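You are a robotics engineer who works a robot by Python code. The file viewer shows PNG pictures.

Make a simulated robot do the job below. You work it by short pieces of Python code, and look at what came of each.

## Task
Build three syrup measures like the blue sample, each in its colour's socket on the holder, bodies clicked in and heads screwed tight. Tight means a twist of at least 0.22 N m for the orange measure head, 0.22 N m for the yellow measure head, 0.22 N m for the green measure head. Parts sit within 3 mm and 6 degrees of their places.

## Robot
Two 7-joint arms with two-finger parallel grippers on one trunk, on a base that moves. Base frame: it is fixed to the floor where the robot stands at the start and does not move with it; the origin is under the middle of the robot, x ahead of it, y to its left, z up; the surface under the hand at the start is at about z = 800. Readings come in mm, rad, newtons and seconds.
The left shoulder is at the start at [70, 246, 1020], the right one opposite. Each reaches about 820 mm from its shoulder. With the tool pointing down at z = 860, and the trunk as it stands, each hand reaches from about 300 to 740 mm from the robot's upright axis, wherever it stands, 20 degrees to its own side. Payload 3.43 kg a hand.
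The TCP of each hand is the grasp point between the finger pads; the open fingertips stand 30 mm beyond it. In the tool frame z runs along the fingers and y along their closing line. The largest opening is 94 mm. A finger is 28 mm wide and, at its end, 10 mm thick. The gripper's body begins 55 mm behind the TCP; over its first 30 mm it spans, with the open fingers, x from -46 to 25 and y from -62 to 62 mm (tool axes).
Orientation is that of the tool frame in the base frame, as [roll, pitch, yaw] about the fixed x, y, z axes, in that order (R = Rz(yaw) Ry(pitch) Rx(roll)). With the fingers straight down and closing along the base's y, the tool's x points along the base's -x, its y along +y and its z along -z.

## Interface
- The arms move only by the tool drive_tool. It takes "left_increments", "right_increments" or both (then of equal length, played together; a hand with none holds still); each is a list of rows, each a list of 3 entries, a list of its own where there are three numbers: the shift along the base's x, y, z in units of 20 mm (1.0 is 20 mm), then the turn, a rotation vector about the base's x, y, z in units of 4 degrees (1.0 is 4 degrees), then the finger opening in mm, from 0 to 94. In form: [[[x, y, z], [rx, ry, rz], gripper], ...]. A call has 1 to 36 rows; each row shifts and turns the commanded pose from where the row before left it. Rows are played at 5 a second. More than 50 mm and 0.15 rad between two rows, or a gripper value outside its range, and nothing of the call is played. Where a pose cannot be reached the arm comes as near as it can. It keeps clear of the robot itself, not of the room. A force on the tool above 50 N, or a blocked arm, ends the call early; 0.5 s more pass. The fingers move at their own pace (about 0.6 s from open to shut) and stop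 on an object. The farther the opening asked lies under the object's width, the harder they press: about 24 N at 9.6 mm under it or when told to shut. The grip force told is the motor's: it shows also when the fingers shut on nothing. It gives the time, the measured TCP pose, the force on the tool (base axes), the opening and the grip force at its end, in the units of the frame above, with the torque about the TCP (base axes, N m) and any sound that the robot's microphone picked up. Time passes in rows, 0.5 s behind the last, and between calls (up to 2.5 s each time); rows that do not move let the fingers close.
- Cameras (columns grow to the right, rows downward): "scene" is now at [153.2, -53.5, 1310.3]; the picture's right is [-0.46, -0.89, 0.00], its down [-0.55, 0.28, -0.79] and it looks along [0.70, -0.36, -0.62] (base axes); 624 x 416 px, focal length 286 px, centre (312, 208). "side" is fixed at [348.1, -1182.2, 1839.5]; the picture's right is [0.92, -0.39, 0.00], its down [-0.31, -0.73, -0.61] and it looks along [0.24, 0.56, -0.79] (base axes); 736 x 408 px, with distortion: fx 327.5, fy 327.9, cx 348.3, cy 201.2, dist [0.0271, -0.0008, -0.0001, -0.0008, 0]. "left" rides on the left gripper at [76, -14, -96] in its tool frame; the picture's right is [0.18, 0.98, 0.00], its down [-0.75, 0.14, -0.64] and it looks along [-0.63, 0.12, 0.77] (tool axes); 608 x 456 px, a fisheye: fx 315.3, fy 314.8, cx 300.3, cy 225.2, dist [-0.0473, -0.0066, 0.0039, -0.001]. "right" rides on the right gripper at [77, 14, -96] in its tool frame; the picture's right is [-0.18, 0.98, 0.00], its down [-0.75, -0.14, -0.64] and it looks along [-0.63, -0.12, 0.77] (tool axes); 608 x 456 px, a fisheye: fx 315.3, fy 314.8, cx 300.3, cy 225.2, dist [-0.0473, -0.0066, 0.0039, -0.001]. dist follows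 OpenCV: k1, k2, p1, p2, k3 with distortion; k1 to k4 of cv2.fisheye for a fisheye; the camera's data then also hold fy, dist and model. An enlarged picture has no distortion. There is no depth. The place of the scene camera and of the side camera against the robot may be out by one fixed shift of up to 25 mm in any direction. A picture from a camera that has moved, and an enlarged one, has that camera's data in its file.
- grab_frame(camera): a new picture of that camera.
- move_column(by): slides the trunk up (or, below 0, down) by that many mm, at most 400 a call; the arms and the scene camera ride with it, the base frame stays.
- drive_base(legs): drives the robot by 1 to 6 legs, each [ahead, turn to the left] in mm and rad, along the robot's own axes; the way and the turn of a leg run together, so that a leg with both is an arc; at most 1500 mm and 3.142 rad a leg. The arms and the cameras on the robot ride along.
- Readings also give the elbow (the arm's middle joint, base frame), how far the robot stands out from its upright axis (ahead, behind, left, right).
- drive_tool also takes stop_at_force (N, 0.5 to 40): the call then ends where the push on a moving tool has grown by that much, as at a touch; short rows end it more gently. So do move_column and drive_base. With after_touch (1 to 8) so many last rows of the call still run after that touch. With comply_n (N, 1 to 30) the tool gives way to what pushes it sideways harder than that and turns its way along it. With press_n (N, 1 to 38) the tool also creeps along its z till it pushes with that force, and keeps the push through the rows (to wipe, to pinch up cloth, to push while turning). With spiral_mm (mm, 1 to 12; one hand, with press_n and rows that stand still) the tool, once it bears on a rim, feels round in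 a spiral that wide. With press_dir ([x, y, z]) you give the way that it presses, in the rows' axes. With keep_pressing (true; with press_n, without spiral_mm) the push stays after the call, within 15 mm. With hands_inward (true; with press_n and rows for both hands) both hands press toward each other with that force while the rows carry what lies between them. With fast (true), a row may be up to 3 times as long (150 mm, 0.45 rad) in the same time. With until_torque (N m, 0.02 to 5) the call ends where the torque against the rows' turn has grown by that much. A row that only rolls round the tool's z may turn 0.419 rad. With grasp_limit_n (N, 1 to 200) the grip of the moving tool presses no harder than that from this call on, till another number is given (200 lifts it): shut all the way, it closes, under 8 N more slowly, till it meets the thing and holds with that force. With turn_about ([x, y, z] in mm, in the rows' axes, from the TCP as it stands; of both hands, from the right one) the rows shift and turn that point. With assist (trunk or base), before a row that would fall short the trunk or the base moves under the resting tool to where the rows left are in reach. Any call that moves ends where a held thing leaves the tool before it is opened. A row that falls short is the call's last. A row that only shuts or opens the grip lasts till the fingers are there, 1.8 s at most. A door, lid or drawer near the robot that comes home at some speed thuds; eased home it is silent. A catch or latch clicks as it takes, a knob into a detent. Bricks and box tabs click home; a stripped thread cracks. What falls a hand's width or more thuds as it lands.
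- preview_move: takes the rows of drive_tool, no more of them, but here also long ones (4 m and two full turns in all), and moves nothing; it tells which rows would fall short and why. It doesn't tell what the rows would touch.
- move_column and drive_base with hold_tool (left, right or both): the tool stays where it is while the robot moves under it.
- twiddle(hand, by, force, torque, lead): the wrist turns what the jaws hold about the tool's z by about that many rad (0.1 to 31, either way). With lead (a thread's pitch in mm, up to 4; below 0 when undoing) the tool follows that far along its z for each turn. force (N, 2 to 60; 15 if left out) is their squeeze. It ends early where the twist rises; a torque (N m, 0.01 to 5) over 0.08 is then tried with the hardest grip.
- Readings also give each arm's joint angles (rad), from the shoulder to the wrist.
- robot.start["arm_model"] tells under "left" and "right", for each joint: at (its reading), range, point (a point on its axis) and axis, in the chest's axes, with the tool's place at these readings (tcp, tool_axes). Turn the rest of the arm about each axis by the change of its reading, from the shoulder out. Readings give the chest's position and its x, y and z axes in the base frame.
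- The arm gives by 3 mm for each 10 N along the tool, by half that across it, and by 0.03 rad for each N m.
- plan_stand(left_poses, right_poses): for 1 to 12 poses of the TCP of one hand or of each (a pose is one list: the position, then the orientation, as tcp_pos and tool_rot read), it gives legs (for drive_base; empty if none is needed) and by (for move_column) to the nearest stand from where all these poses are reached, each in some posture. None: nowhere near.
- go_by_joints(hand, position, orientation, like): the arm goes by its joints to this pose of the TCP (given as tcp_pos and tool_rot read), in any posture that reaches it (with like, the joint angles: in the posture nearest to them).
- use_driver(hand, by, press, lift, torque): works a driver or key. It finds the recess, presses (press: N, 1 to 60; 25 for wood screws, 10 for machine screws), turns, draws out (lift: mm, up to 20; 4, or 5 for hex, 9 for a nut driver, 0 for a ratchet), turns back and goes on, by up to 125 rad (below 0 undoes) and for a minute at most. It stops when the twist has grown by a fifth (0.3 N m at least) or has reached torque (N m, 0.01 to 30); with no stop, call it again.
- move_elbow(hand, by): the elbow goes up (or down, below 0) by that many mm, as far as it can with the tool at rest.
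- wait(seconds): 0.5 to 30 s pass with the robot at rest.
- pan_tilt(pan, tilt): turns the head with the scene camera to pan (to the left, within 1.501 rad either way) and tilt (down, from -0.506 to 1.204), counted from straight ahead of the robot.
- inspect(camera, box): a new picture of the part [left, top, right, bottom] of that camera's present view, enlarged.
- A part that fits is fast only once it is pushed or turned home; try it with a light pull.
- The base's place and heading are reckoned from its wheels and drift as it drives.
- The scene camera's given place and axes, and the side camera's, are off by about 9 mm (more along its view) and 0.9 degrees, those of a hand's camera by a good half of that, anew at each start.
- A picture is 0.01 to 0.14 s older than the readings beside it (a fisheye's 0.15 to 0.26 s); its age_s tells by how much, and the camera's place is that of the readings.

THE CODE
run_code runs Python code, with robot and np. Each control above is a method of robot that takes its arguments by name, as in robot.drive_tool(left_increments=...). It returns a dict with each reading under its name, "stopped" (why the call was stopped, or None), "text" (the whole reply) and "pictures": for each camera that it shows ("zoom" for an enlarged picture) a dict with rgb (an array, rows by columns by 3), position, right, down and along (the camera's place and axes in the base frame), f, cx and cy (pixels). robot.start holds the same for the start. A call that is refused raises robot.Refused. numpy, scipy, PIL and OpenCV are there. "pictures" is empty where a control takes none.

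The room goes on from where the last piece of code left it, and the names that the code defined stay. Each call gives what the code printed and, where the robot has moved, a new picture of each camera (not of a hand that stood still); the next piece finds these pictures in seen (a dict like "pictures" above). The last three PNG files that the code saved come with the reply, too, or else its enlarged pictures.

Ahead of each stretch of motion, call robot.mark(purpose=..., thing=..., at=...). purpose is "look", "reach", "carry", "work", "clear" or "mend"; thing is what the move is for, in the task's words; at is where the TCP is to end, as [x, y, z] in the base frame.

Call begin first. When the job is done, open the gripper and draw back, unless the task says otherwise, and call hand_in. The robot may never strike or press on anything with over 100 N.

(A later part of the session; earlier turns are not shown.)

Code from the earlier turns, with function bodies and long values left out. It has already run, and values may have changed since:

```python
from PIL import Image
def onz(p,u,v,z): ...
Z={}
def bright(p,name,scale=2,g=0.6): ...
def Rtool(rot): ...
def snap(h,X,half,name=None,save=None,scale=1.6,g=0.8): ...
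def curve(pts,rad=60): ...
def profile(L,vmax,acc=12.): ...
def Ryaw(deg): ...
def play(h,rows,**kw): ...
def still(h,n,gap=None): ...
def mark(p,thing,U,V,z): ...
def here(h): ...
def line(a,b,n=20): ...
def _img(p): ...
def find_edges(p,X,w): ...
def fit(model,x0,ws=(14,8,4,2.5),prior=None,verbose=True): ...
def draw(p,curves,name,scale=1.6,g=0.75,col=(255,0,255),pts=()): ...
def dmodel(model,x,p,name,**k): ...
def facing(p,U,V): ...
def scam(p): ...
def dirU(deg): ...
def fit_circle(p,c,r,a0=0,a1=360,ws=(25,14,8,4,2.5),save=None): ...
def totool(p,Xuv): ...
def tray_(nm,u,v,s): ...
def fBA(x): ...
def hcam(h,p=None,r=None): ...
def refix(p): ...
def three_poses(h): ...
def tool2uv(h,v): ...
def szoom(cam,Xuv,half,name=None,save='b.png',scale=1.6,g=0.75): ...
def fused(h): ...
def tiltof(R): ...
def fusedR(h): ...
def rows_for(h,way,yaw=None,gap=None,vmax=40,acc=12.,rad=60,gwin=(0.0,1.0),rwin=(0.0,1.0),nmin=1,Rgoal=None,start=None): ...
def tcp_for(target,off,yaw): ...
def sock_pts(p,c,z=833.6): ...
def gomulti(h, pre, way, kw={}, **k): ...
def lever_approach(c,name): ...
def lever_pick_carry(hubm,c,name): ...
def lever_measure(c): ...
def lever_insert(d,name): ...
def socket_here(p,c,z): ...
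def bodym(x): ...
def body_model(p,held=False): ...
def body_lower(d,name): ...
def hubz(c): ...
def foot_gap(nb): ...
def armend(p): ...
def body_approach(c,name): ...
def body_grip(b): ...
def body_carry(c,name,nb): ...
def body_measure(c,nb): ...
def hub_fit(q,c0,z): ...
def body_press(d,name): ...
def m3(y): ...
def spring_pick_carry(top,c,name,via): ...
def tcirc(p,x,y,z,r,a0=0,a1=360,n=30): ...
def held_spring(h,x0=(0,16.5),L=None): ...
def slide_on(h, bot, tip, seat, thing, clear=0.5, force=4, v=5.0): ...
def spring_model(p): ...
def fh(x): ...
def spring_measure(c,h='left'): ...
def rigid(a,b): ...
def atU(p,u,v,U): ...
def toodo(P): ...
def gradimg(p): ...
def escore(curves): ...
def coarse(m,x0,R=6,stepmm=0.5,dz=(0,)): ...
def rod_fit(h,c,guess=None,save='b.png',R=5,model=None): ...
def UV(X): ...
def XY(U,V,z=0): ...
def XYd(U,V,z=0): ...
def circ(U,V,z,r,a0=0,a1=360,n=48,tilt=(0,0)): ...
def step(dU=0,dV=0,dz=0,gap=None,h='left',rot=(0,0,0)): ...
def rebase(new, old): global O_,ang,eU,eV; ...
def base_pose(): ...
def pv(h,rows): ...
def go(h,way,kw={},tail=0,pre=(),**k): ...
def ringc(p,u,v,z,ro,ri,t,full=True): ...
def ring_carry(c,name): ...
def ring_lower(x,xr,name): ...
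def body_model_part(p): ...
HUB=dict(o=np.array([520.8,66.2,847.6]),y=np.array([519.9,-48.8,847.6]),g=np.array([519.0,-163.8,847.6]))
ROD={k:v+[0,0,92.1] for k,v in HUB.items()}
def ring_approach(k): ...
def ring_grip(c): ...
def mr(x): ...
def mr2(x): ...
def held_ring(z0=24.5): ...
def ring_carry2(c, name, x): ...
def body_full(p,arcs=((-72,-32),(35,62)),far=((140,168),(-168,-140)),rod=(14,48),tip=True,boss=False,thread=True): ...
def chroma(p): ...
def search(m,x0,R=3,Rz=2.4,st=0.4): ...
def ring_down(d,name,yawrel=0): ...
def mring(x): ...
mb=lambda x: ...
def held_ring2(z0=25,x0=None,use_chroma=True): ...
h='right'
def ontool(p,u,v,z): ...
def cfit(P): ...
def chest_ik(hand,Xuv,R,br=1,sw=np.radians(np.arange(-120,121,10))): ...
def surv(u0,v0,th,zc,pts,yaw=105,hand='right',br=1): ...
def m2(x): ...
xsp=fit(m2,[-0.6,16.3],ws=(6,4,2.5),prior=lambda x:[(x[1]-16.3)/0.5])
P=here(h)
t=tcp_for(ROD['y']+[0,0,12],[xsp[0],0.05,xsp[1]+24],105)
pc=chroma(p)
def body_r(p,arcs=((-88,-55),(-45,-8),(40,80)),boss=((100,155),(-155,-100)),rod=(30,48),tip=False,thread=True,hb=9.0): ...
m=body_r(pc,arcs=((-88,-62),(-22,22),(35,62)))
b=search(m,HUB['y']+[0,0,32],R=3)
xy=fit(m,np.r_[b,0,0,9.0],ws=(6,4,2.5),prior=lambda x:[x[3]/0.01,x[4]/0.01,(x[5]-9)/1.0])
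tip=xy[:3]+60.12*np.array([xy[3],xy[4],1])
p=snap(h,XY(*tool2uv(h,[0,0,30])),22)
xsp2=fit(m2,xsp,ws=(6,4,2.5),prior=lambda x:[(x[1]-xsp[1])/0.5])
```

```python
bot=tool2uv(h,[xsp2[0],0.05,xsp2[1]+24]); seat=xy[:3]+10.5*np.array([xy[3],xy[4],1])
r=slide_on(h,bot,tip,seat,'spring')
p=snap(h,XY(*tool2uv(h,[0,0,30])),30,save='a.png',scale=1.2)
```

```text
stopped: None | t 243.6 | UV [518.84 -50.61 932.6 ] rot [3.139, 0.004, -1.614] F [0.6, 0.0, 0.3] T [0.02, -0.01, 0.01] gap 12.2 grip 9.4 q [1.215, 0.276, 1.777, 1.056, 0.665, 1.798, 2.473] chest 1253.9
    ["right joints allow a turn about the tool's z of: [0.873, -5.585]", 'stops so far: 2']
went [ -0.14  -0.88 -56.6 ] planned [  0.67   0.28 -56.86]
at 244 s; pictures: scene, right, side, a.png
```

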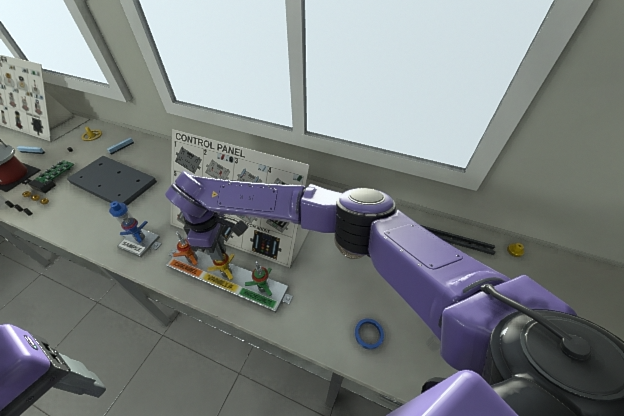

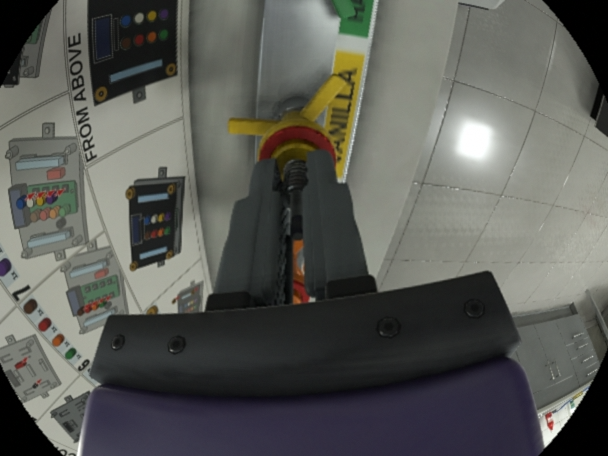

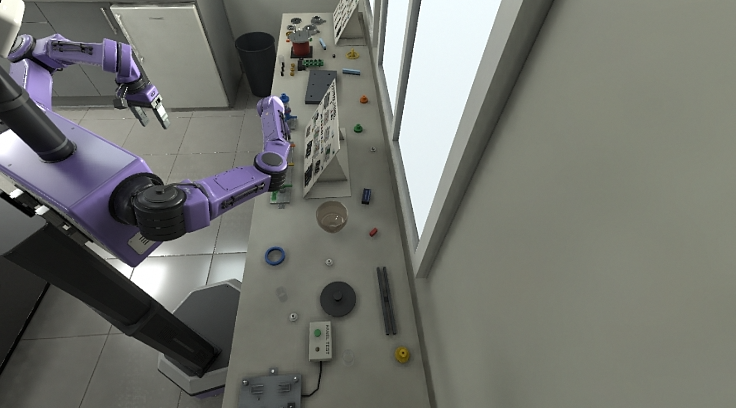

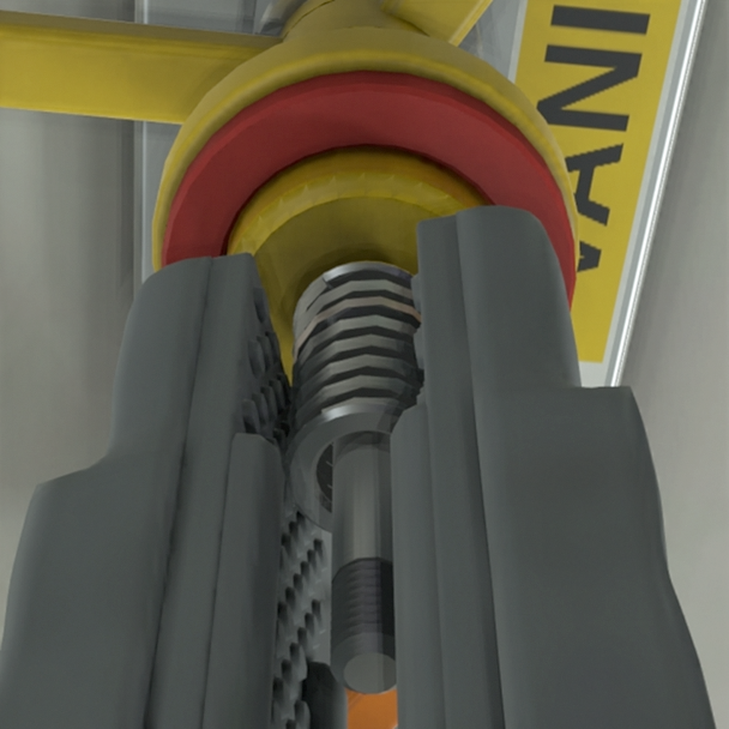

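```python
p=Z['p2a']
def pistonm(p,arcs=None):
    def m(x):
        u,v,rd,td,rb,H,rh=x[:7]; a=facing(p,u,v); z0=800
        return [(p,circ(u,v,z0+0.2,rd,a-65,a+30,30)),(p,circ(u,v,z0+td,rd-0.3,a-140,a-90,16)),(p,circ(u,v,z0+td,rd-0.4,a-60,a+25,24)),(p,circ(u,v,z0+td,rb,a-70,a+30,24)),(p,circ(u,v,z0+H,rb-0.4,a-210,a-100,24)),(p,circ(u,v,z0+H,rb-0.45,a-70,a+25,24)),(p,circ(u,v,z0+H,rh,a-100,a+40,24))]
    return m
def P3(pts,z): return [UV(onz(p,u/1.3,v/1.3,z)) for u,v in pts]
print(cfit(P3([(300,135),(400,113),(500,138),(570,205),(587,265)],800)))
for z in (802,803,804): print(z,cfit(P3([(305,168),(400,146),(500,174),(570,240),(585,295),(560,360),(500,412)],z)),cfit(P3([(330,235),(400,213),(480,243),(505,290)],z)))
for z in (811,812,813,814): print(z,cfit(P3([(345,308),(400,297),(470,323),(500,370),(480,420),(400,451),(340,436)],z)),cfit(P3([(400,327),(462,372),(400,423),(440,410),(440,338)],z)))
```

```text
(array([ 575.3 , -672.12]), np.float64(12.823009384805303), np.float64(0.01612547062167064))
802 (array([ 575.05, -671.25]), np.float64(12.347929783840955), np.float64(0.1003650490286316)) (array([ 575.18, -671.05]), np.float64(7.11922695503052), np.float64(0.004759427277553843))
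803 (array([ 575.03, -672.01]), np.float64(12.272491119686032), np.float64(0.09975187699383102)) (array([ 575.16, -671.81]), np.float64(7.075732621915212), np.float64(0.004730349946984045))
804 (array([ 575.01, -672.76]), np.float64(12.197052455521865), np.float64(0.09913870495918851)) (array([ 575.14, -672.57]), np.float64(7.032238288779097), np.float64(0.004701272616459748))
811 (array([ 575.05, -671.19]), np.float64(6.662640497698756), np.float64(0.07573849429922293)) (array([ 574.98, -671.3 ]), np.float64(4.120629036467917), np.float64(0.07796030366435293))
812 (array([ 575.03, -672.  ]), np.float64(6.619567270952908), np.float64(0.07524885339208932)) (array([ 574.96, -672.1 ]), np.float64(4.09398962989911), np.float64(0.07745629900796164))
813 (array([ 575.01, -672.8 ]), np.float64(6.576494044194041), np.float64(0.0747592124849565)) (array([ 574.94, -672.9 ]), np.float64(4.067350223376071), np.float64(0.07695229435091326))
814 (array([ 574.98, -673.61]), np.float64(6.53342081754217), np.float64(0.07426957157768506)) (array([ 574.92, -673.71]), np.float64(4.040710816899703), np.float64(0.07644828969423774))
at 244 s; pictures: none, as the robot has not moved
```

```python
P=here(h)
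mark('clear','spring',P[0],P[1],990)
play(h,still(h,2,28))
p=snap(h,XY(*tool2uv(h,[0,0,30])),30,save='b.png',scale=1.0)
PI={'p2':np.array([575.1,-672.0,812.]),'p1':np.array([696.5,-493.,812.])}
def piston_model(p):
    def m(x):
        u,v,zt=x[:3]; a=facing(p,u,v); z0=zt-12
        return [(p,circ(u,v,z0+0.2,12.75,a-65,a+65,36)),(p,circ(u,v,z0+3,7.07,a-70,a+70,24)),(p,circ(u,v,zt,6.62,a+110,a+250,24)),(p,circ(u,v,zt,4.09,a-80,a+80,24))]
    return m
def piston_approach(k,via):
    P=here(h); c=PI[k]; mark('reach','piston',*(c+[0,0,23.3]))
    go(h,[(P[0],P[1],1005)]+via+[(c[0],c[1],915),(c[0],c[1],862)],yaw=105,gap=28,vmax=42,rad=45)
    p=snap(h,XY(*(c-[0,0,5])),24); m=piston_model(p); x=fit(m,coarse(m,c,4,0.5),ws=(6,4,2.5)); dmodel(m,x,p,'a.png',scale=1.3); print(totool(p,x)); return x
xp=piston_approach('p2',[(590,-280,1000),(640,-540,960)])
```

```text
stopped: None | t 244.3 | UV [518.78 -50.42 932.3 ] rot [3.139, 0.004, -1.614] F [-0.3, 0.1, -0.3] T [-0.01, -0.02, 0.0] gap 28.1 grip 0.0 q [1.215, 0.274, 1.777, 1.054, 0.665, 1.796, 2.473] chest 1253.9
    ["right joints allow a turn about the tool's z of: [0.873, -5.585]", 'stops so far: 2']
stopped: None | t 249.2 | UV [ 574.74 -671.4   862.9 ] rot [-3.138, 0.001, -1.624] F [0.7, -0.6, 0.1] T [0.0, 0.0, 0.0] gap 28.1 grip 0.0 q [0.981, 2.239, 1.091, 2.286, 0.949, 0.728, 2.267] chest 1254.0
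    ["right joints allow a turn about the tool's z of: [1.047, -6.283]", 'stops so far: 2']
   elbow [ 473.94 -833.22 1330.4 ]
fit [ 572.02 -673.54  811.36] med res 1.18
[ 1.43  3.37 51.52]
at 249 s; pictures: scene, right, side, b.png, a.png
```

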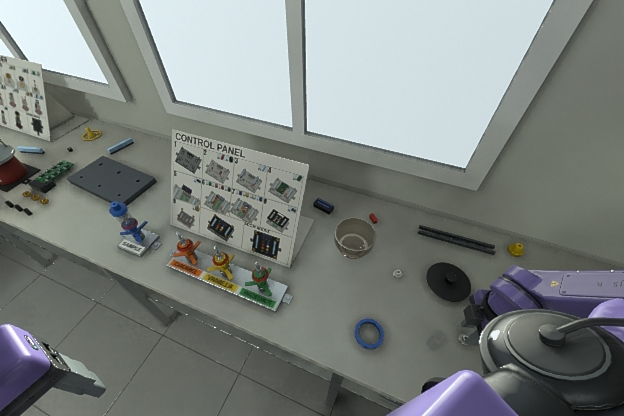

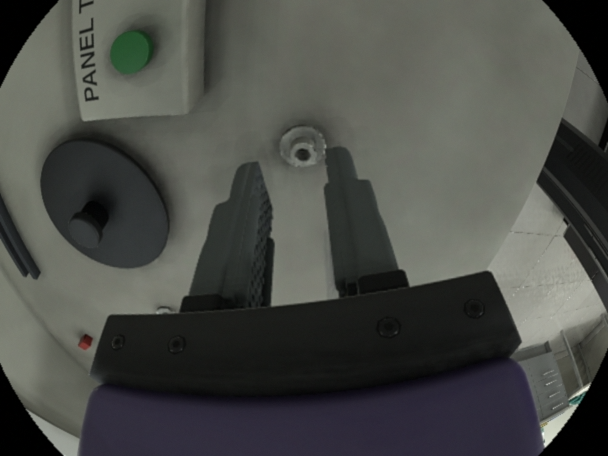

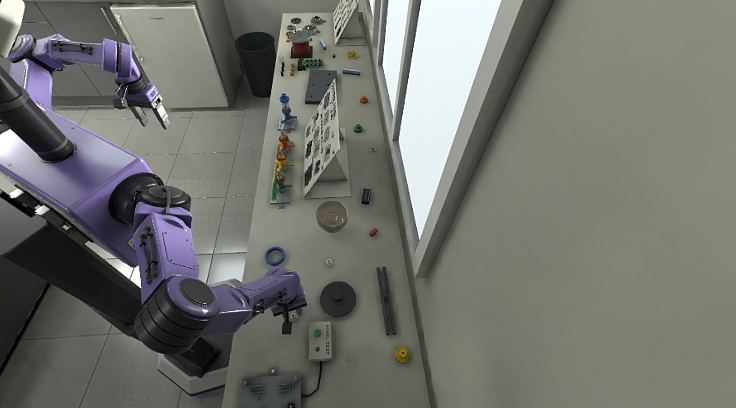

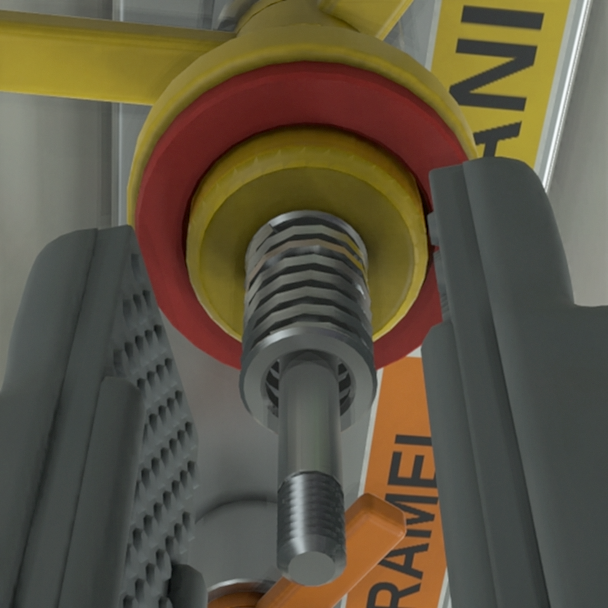

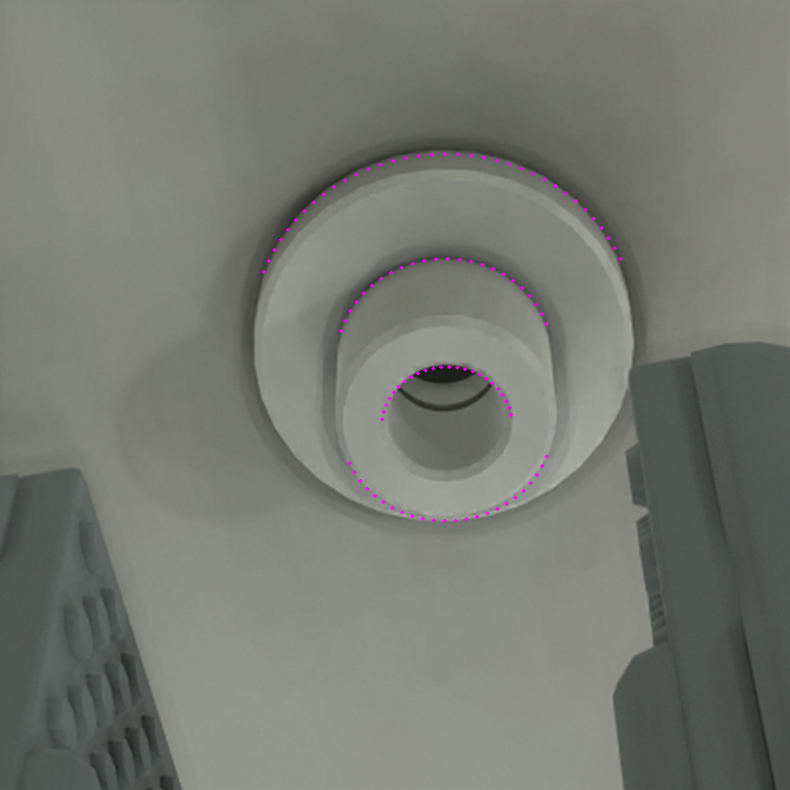

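```python
def held_piston(h,x0=(0,24.5)):
    p=snap(h,XY(*tool2uv(h,[0,0,29])),22); sg=1 if h=='left' else -1
    def m(x):
        y=0.05
        A=lambda r,dz,a0,a1,n:(p,tcirc(p,x[0],y,x[1]+dz,r,a0*sg,a1*sg,n))
        return [A(12.75,11.8,-50,40,30),A(7.07,9,-25,50,16),A(4.09,0,-25,205,36),A(6.62,0,-25,50,16),A(6.62,0,130,205,16)]
    x=fit(m,x0,ws=(10,6,4,2.5),prior=lambda x:[(x[1]-x0[1])/1.0]); return x,dmodel(m,x,p,None,scale=1.2)
def piston_grip(x,yaw=105):
    g=tcp_for(x,[0,0,24.5],yaw)
    rows=rows_for(h,[g+[0,0,13],g],gap=23,vmax=12,acc=6,rad=10)+[step(gap=g_,h=h) for g_ in (18,14,9.5,9.5)]
    play(h,rows); x,im=held_piston(h); Image.fromarray(im).save('a.png'); return x
xh=piston_grip(xp)
```

```text
stopped: None | t 251.5 | UV [ 573.25 -671.98  835.6 ] rot [-3.14, -0.003, -1.624] F [-1.6, -0.8, 0.6] T [-0.03, -0.01, 0.06] gap 13.5 grip 9.4 q [1.037, 2.159, 0.988, 2.224, 0.867, 0.691, 2.356] chest 1254.0
    ["right joints allow a turn about the tool's z of: [1.047, -6.283]", 'stops so far: 2']
fit [-2.07 26.83] med res 1.14
at 252 s; pictures: scene, right, side, a.png
```

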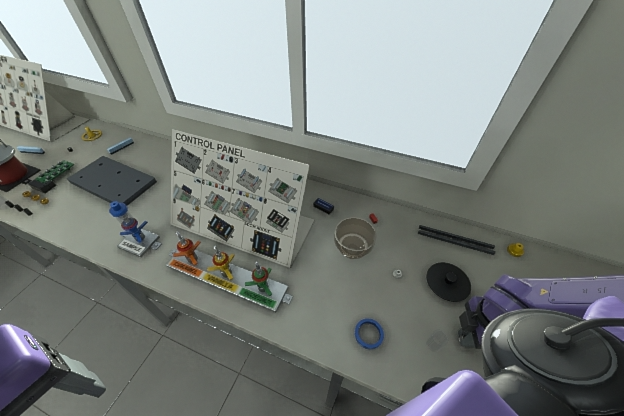

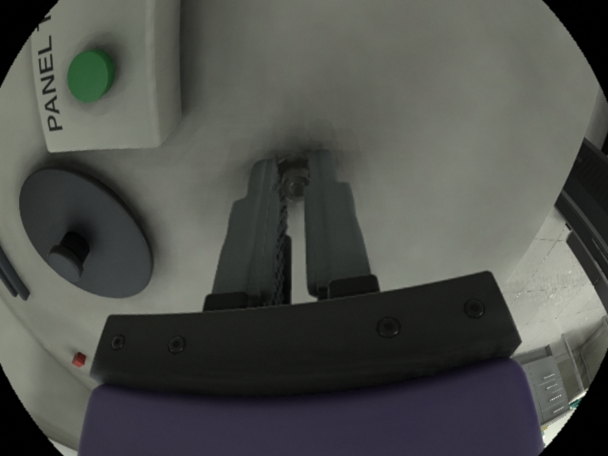

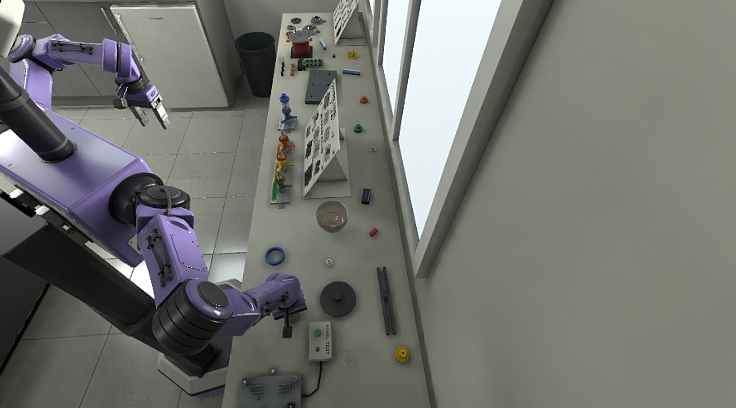

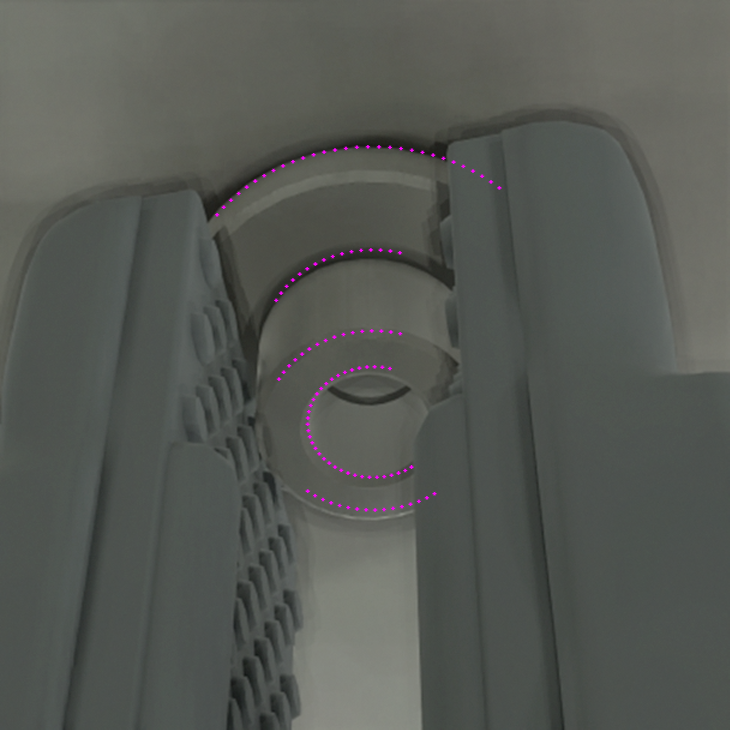

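```python
def piston_carry(c,xh,via,first=905):
    P=here(h); t=tcp_for(ROD[c]+[0,0,16],[xh[0],0.05,xh[1]+12],105)
    mark('carry','piston',*(t-[0,0,41]))
    go(h,[(P[0],P[1],first)]+via+[(t[0]+2,t[1]-20,1010),t],yaw=105,vmax=42,rad=55)
    p=snap(h,XY(*(HUB[c]+[0,0,66])),46); pc=chroma(p); bright(p,'a.png',1.5,0.8)
    p2=snap(h,XY(*tool2uv(h,[0,0,32])),22,save='b.png',scale=1.3)
    return pc,p2
pc,p2=piston_carry('y',[-0.6,24.2],[(640,-520,960),(590,-280,1005)])
```

```text
stopped: None | t 256.2 | UV [520.09 -49.58 993.2 ] rot [-3.14, -0.003, -1.624] F [-0.6, -0.6, 1.0] T [0.0, 0.0, 0.0] gap 13.5 grip 9.5 q [1.323, 0.309, 1.768, 1.129, 0.682, 1.925, 2.457] chest 1253.7
    ["right joints allow a turn about the tool's z of: [1.047, -5.585]", 'stops so far: 2']
   elbow [ 557.26 -383.11 1189.2 ]
at 256 s; pictures: scene, right, side, a.png, b.png
```

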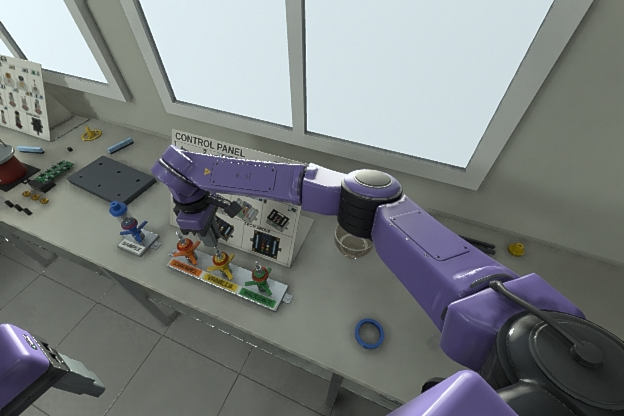

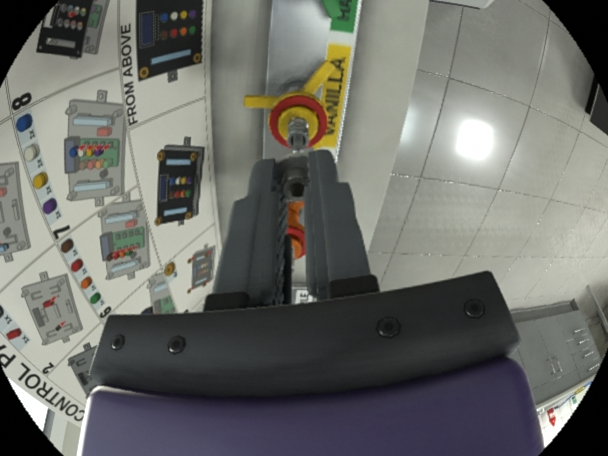

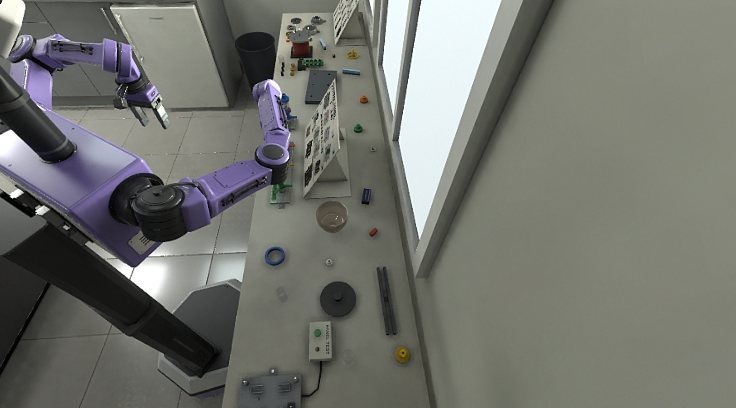

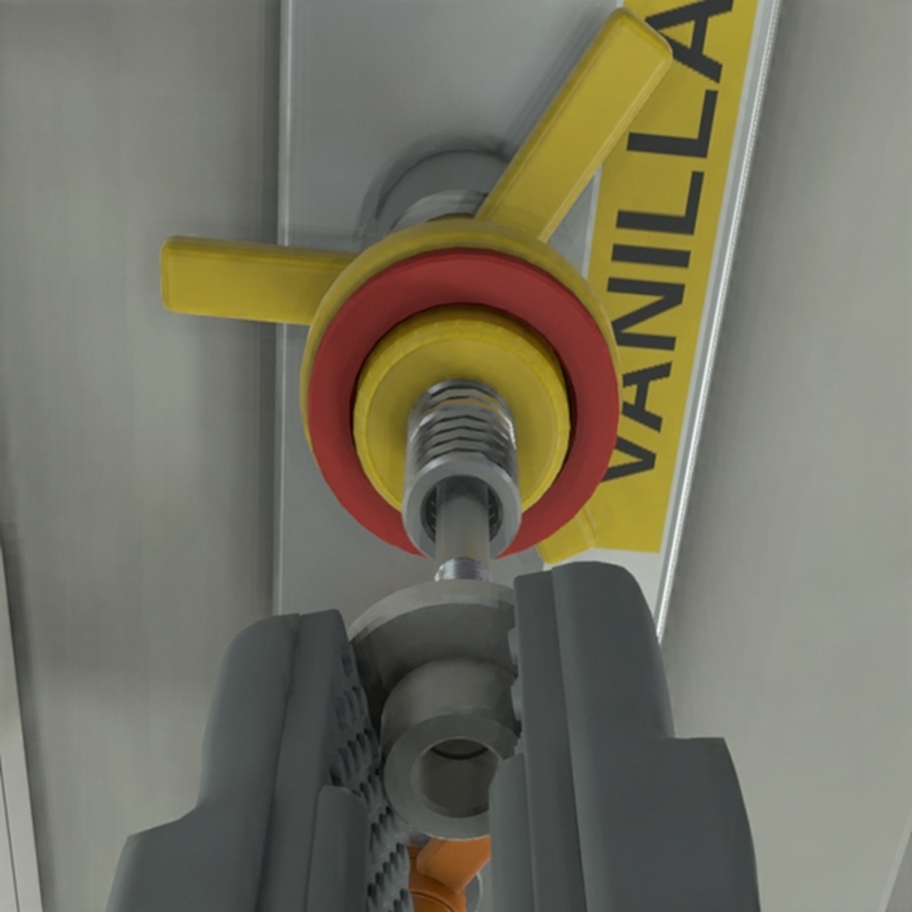

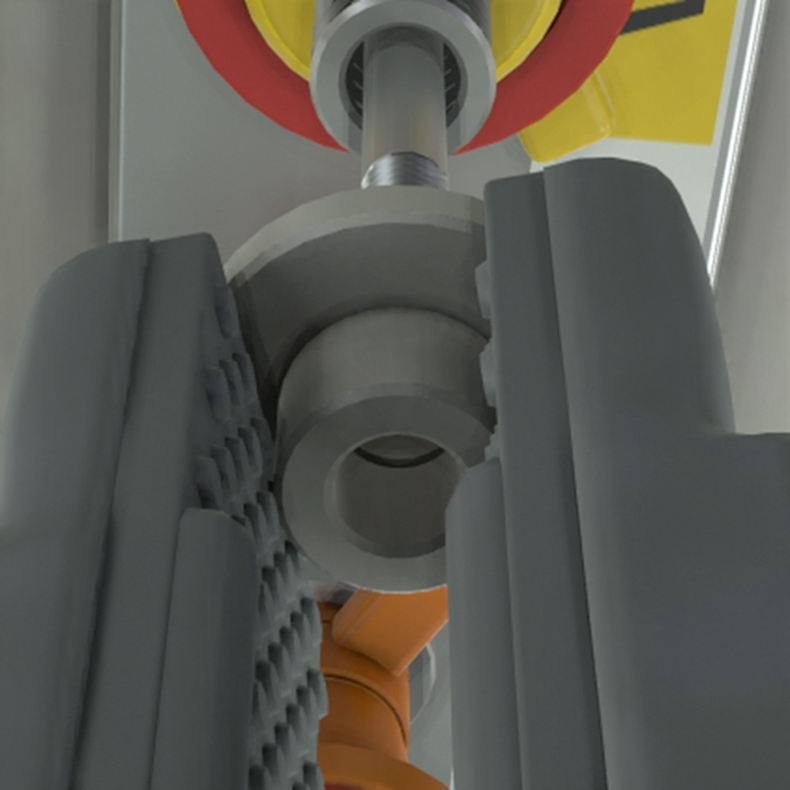

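```python
def pist_fit(p,x0=(-0.6,24.2),h='right',sz=0.7):
    sg=1 if h=='left' else -1
    def m(x):
        y=0.05; tl=x[2]
        def A(r,dz,a0,a1,n):
            t=np.radians(np.linspace(a0*sg,a1*sg,n)); Q=np.stack([x[0]+r*np.cos(t)+tl*dz,y+r*np.sin(t),x[1]+dz-tl*r*np.cos(t)],1); return (p,p['tcp']+Q@Rtool(p['rot']).T)
        return [A(12.75,11.7,-22,45,24),A(12.35,9,-22,45,24),A(7.07,9,-35,60,20),A(4.09,0,-40,200,36),A(6.62,0,-35,80,20),A(6.7,0,140,200,16)]
    x=fit(m,np.r_[x0,0],ws=(8,5,3,2.5),prior=lambda x:[(x[1]-x0[1])/sz,x[2]/0.02]); return x,dmodel(m,x,p,None,scale=1.3)
xh,im=pist_fit(p2); Image.fromarray(im).save('b.png')
def rodfit_s(pc,c,arcs=((-88,-62),(-22,22),(35,62)),guess=None,R=3):
    m=body_r(pc,arcs=arcs,boss=((95,135),(-135,-95)),rod=(37,48),hb=9.5)
    b=search(m,HUB[c]+[0,0,32] if guess is None else guess,R=R)
    x=fit(m,np.r_[b,0,0],ws=(6,4,2.5),prior=lambda x:[x[3]/0.01,x[4]/0.01])
    tip=x[:3]+60.12*np.array([x[3],x[4],1]); print('flange',totool(pc,x[:3]),'tip',totool(pc,tip),'lean',np.degrees(x[3:5])); dmodel(m,x,pc,'a.png',scale=1.3); return x,tip
xy,tip=rodfit_s(pc,'y')
pl=snap('left',XY(520,-49,945),40,save='c.png',scale=1.3)
```

```text
fit [-0.93 24.17  0.01] med res 0.82
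fit [519.36 -48.48 882.56   0.    -0.01] med res 0.30
flange [ -1.59   0.6  110.63] tip [-0.94  0.53 50.52] lean [ 0.09 -0.44]
at 256 s; pictures: b.png, a.png, c.png
```

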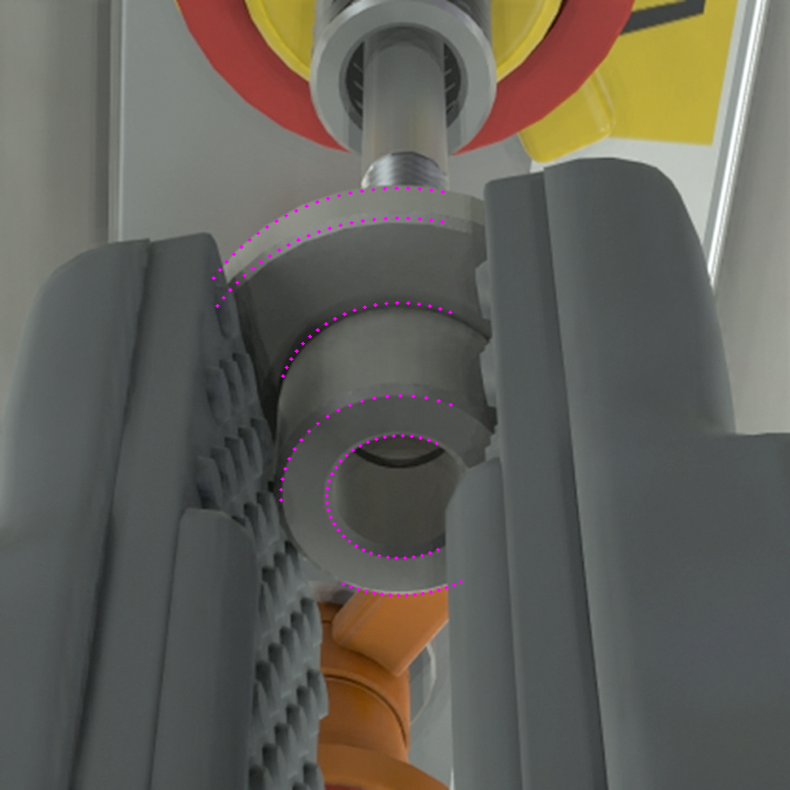

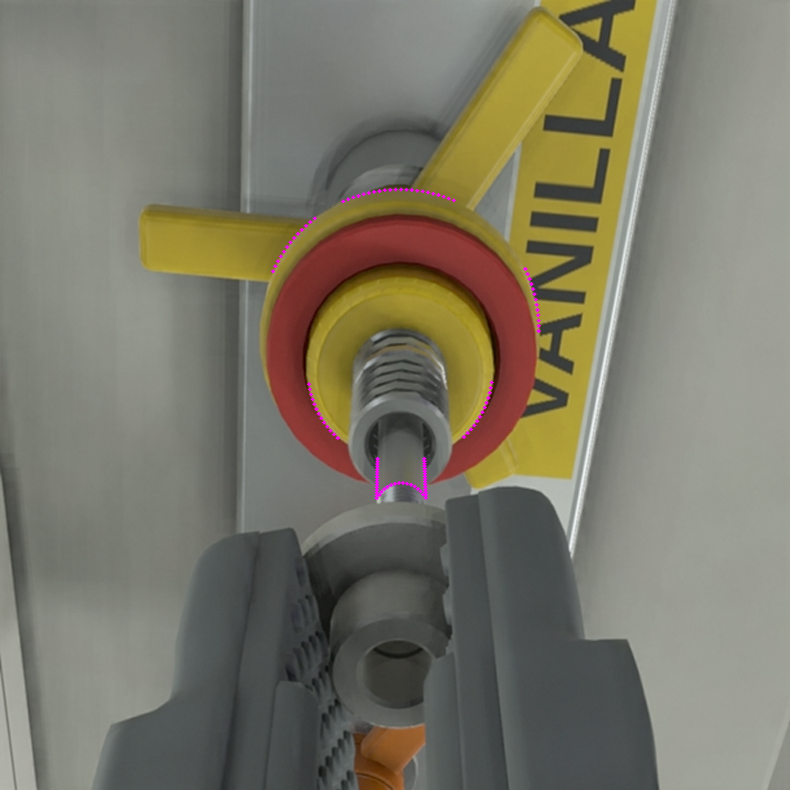

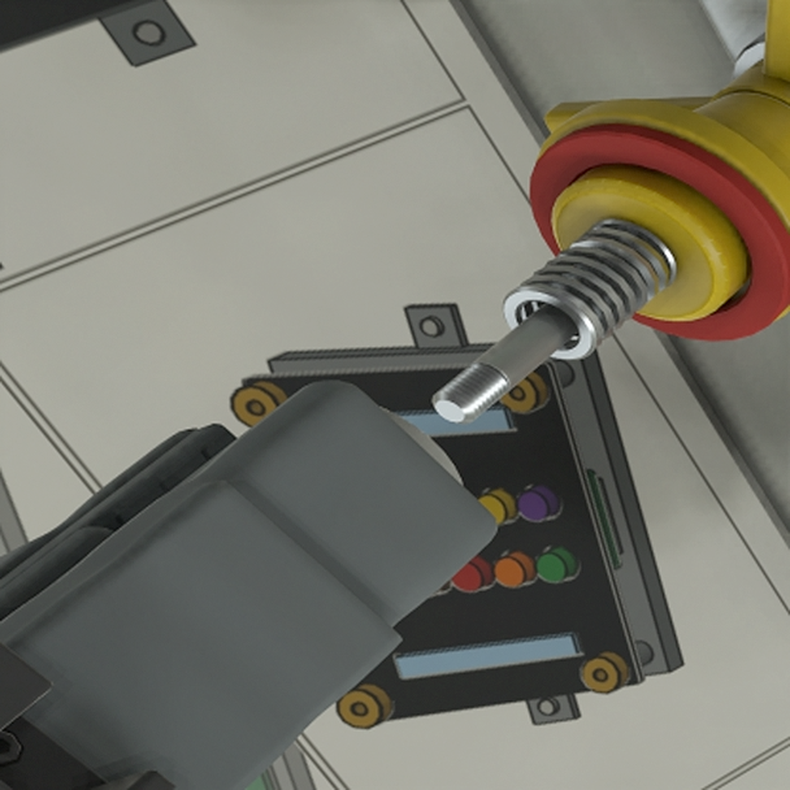

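```python
bot=tool2uv(h,[xh[0]+12*xh[2],0.05,xh[1]+12]); seat=xy[:3]+34.5*np.array([xy[3],xy[4],1])
r=slide_on(h,bot,tip,seat,'piston')
p=snap(h,XY(*tool2uv(h,[0,0,30])),30,save='a.png',scale=1.2)
pl=snap('left',XY(520,-49,915),40,save='b.png',scale=1.2)
```

```text
stopped: None | t 259.1 | UV [520.18 -49.87 952.9 ] rot [-3.14, -0.003, -1.624] F [0.4, -0.5, -0.5] T [0.01, -0.02, 0.0] gap 13.5 grip 10.1 q [1.255, 0.288, 1.766, 1.084, 0.67, 1.843, 2.477] chest 1253.7
    ["right joints allow a turn about the tool's z of: [1.047, -5.585]", 'stops so far: 2']
went [  0.09  -0.29 -40.3 ] planned [ -0.51   0.19 -39.46]
at 259 s; pictures: scene, right, side, a.png, b.png
```

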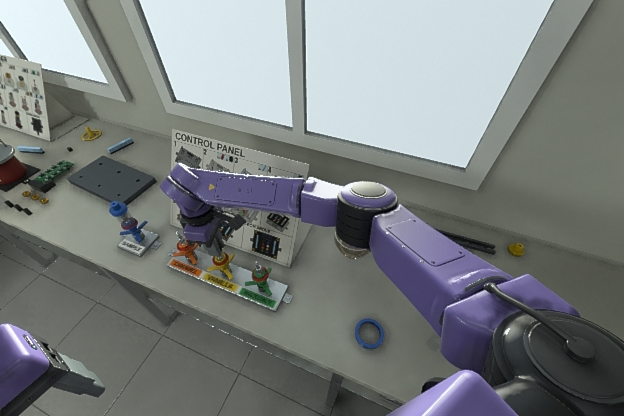

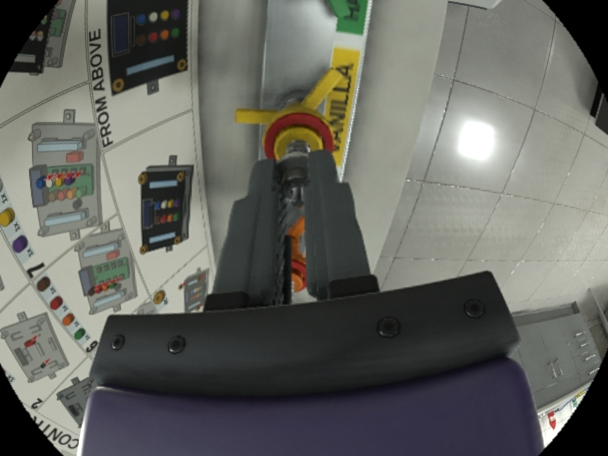

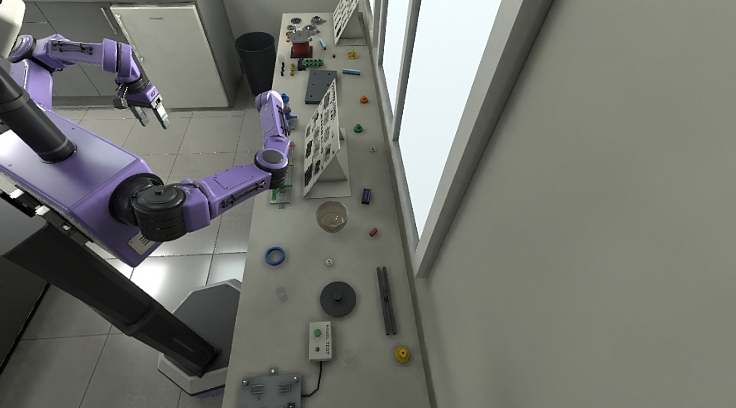

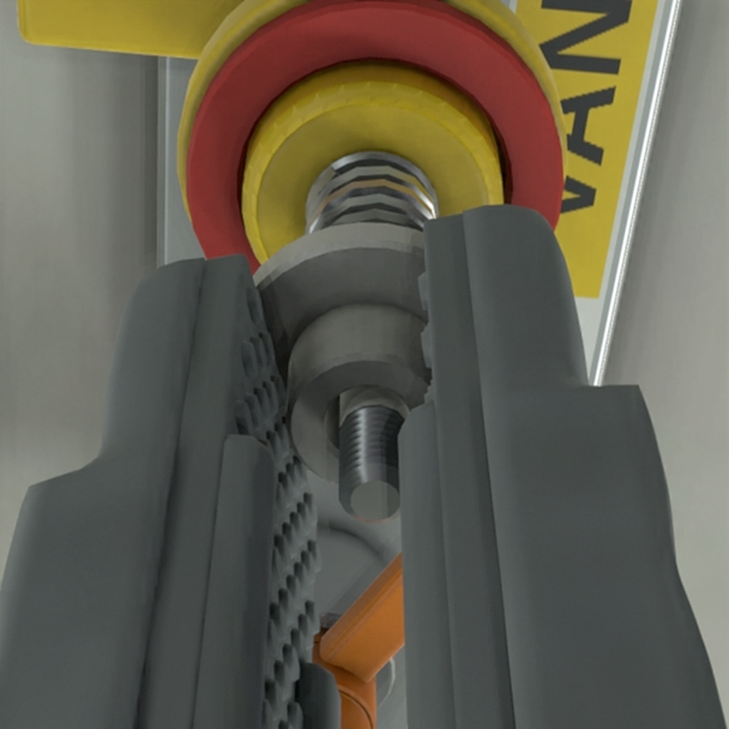

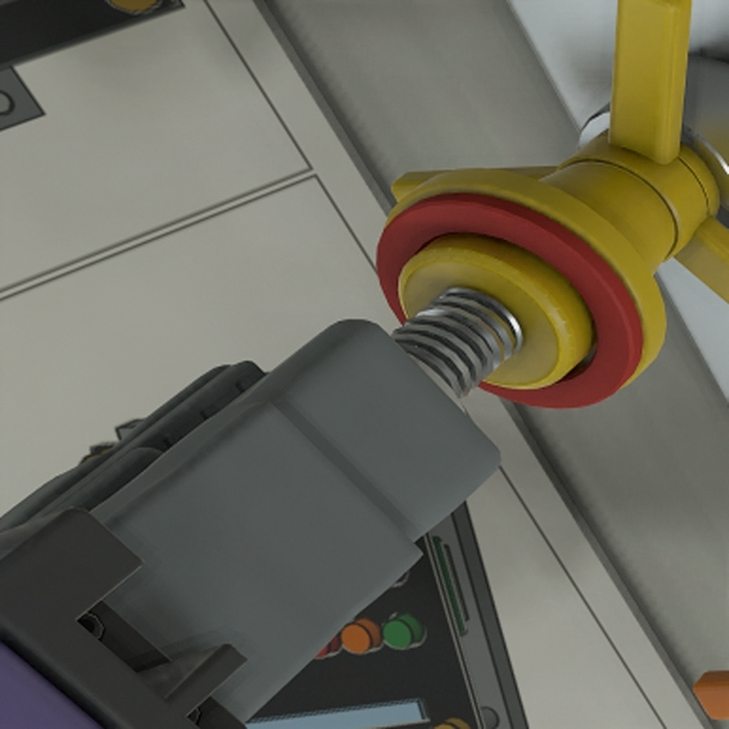

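```python
P=here(h); mark('clear','piston',P[0],P[1],1000)
play(h,still(h,2,28))
pl=snap('left',XY(520,-49,915),40,save='b.png',scale=1.0)
xp=piston_approach('p1',[(590,-280,1003),(680,-470,975)])
pl=snap('left',XY(520,-49,915),40,save='b.png',scale=1.2)
```

```text
stopped: None | t 259.8 | UV [520.34 -49.71 952.6 ] rot [-3.14, -0.003, -1.624] F [-0.5, 0.5, -0.1] T [0.02, 0.01, 0.01] gap 28.4 grip 0.1 q [1.255, 0.286, 1.766, 1.082, 0.67, 1.841, 2.477] chest 1253.7
    ["right joints allow a turn about the tool's z of: [1.047, -5.585]", 'stops so far: 2']
stopped: None | t 263.9 | UV [ 696.91 -493.04  862.  ] rot [3.137, 0.001, -1.621] F [0.3, 0.0, 0.9] T [0.01, 0.02, 0.0] gap 28.4 grip 0.0 q [0.96, 1.672, 1.529, 1.92, 1.087, 1.103, 2.288] chest 1254.2
    ["right joints allow a turn about the tool's z of: [0.698, -5.236]", 'stops so far: 2']
   elbow [ 591.38 -739.16 1252.3 ]
fit [ 693.65 -491.33  809.56] med res 1.18
[-2.45  2.47 52.46]
at 264 s; pictures: scene, right, side, a.png, b.png
```

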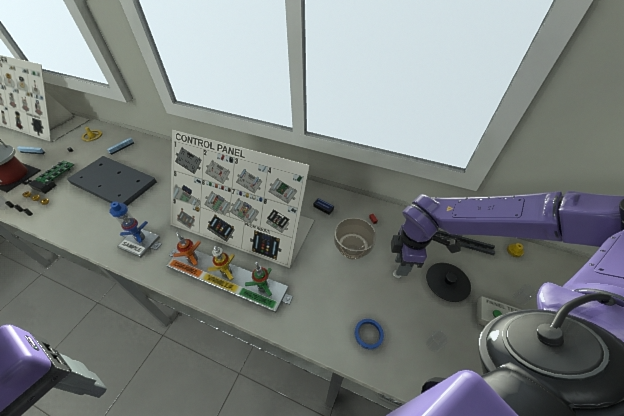

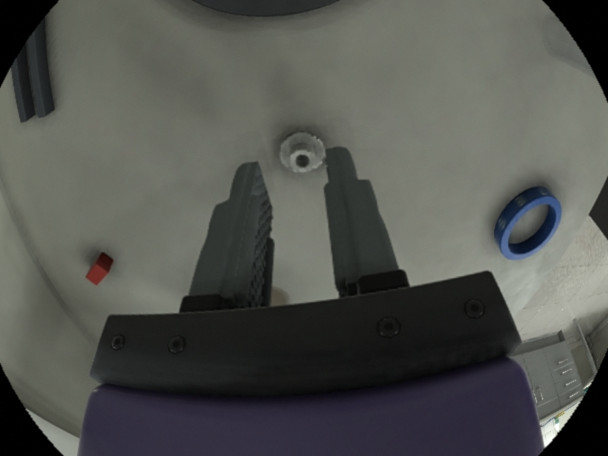

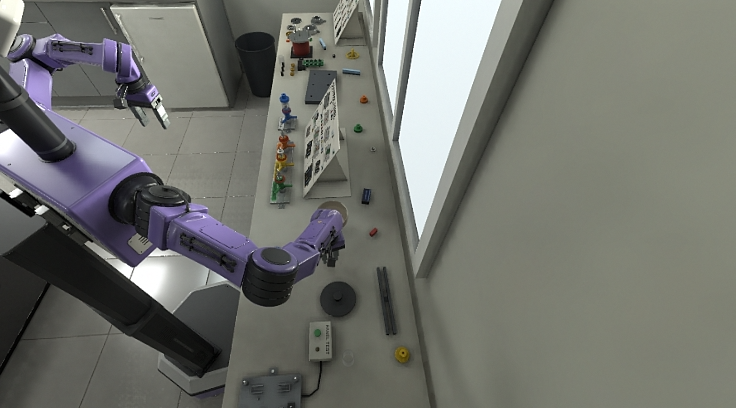

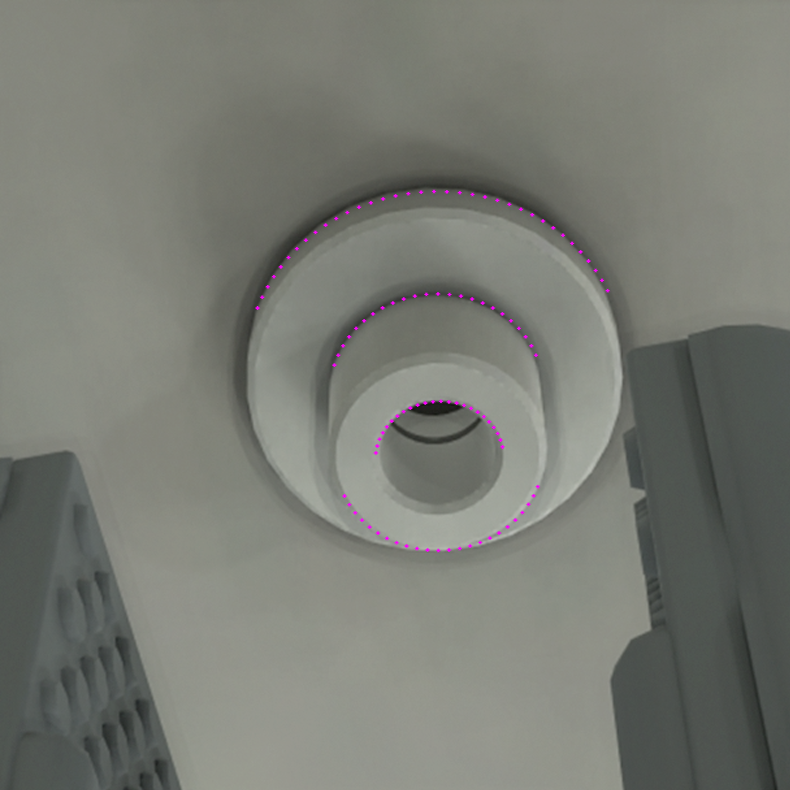

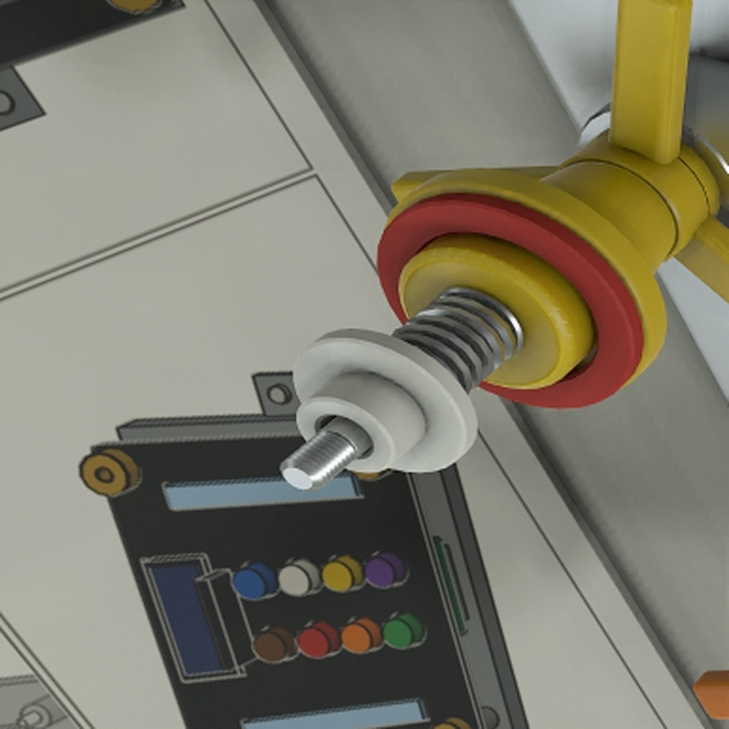

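```python
p=snap(h,XY(*(xp-[0,0,5])),24); m=piston_model(p)
xp=fit(m,xp,ws=(6,4,2.5),prior=lambda x:[(x[2]-811.0)/0.08]); print(totool(p,xp))
xh=piston_grip(xp)
```

```text
fit [ 693.66 -491.3   809.48] med res 1.26
[-2.47  2.45 52.54]
stopped: None | t 266.0 | UV [ 692.65 -492.21  834.6 ] rot [3.137, 0.001, -1.621] F [-0.3, -0.4, -0.2] T [0.02, 0.01, 0.0] gap 12.9 grip 10.3 q [0.944, 1.607, 1.48, 1.866, 1.077, 1.031, 2.339] chest 1254.2
    ["right joints allow a turn about the tool's z of: [0.524, -5.236]", 'stops so far: 2']
fit [ 1.23 21.96] med res 0.58
at 266 s; pictures: scene, right, side, a.png
```

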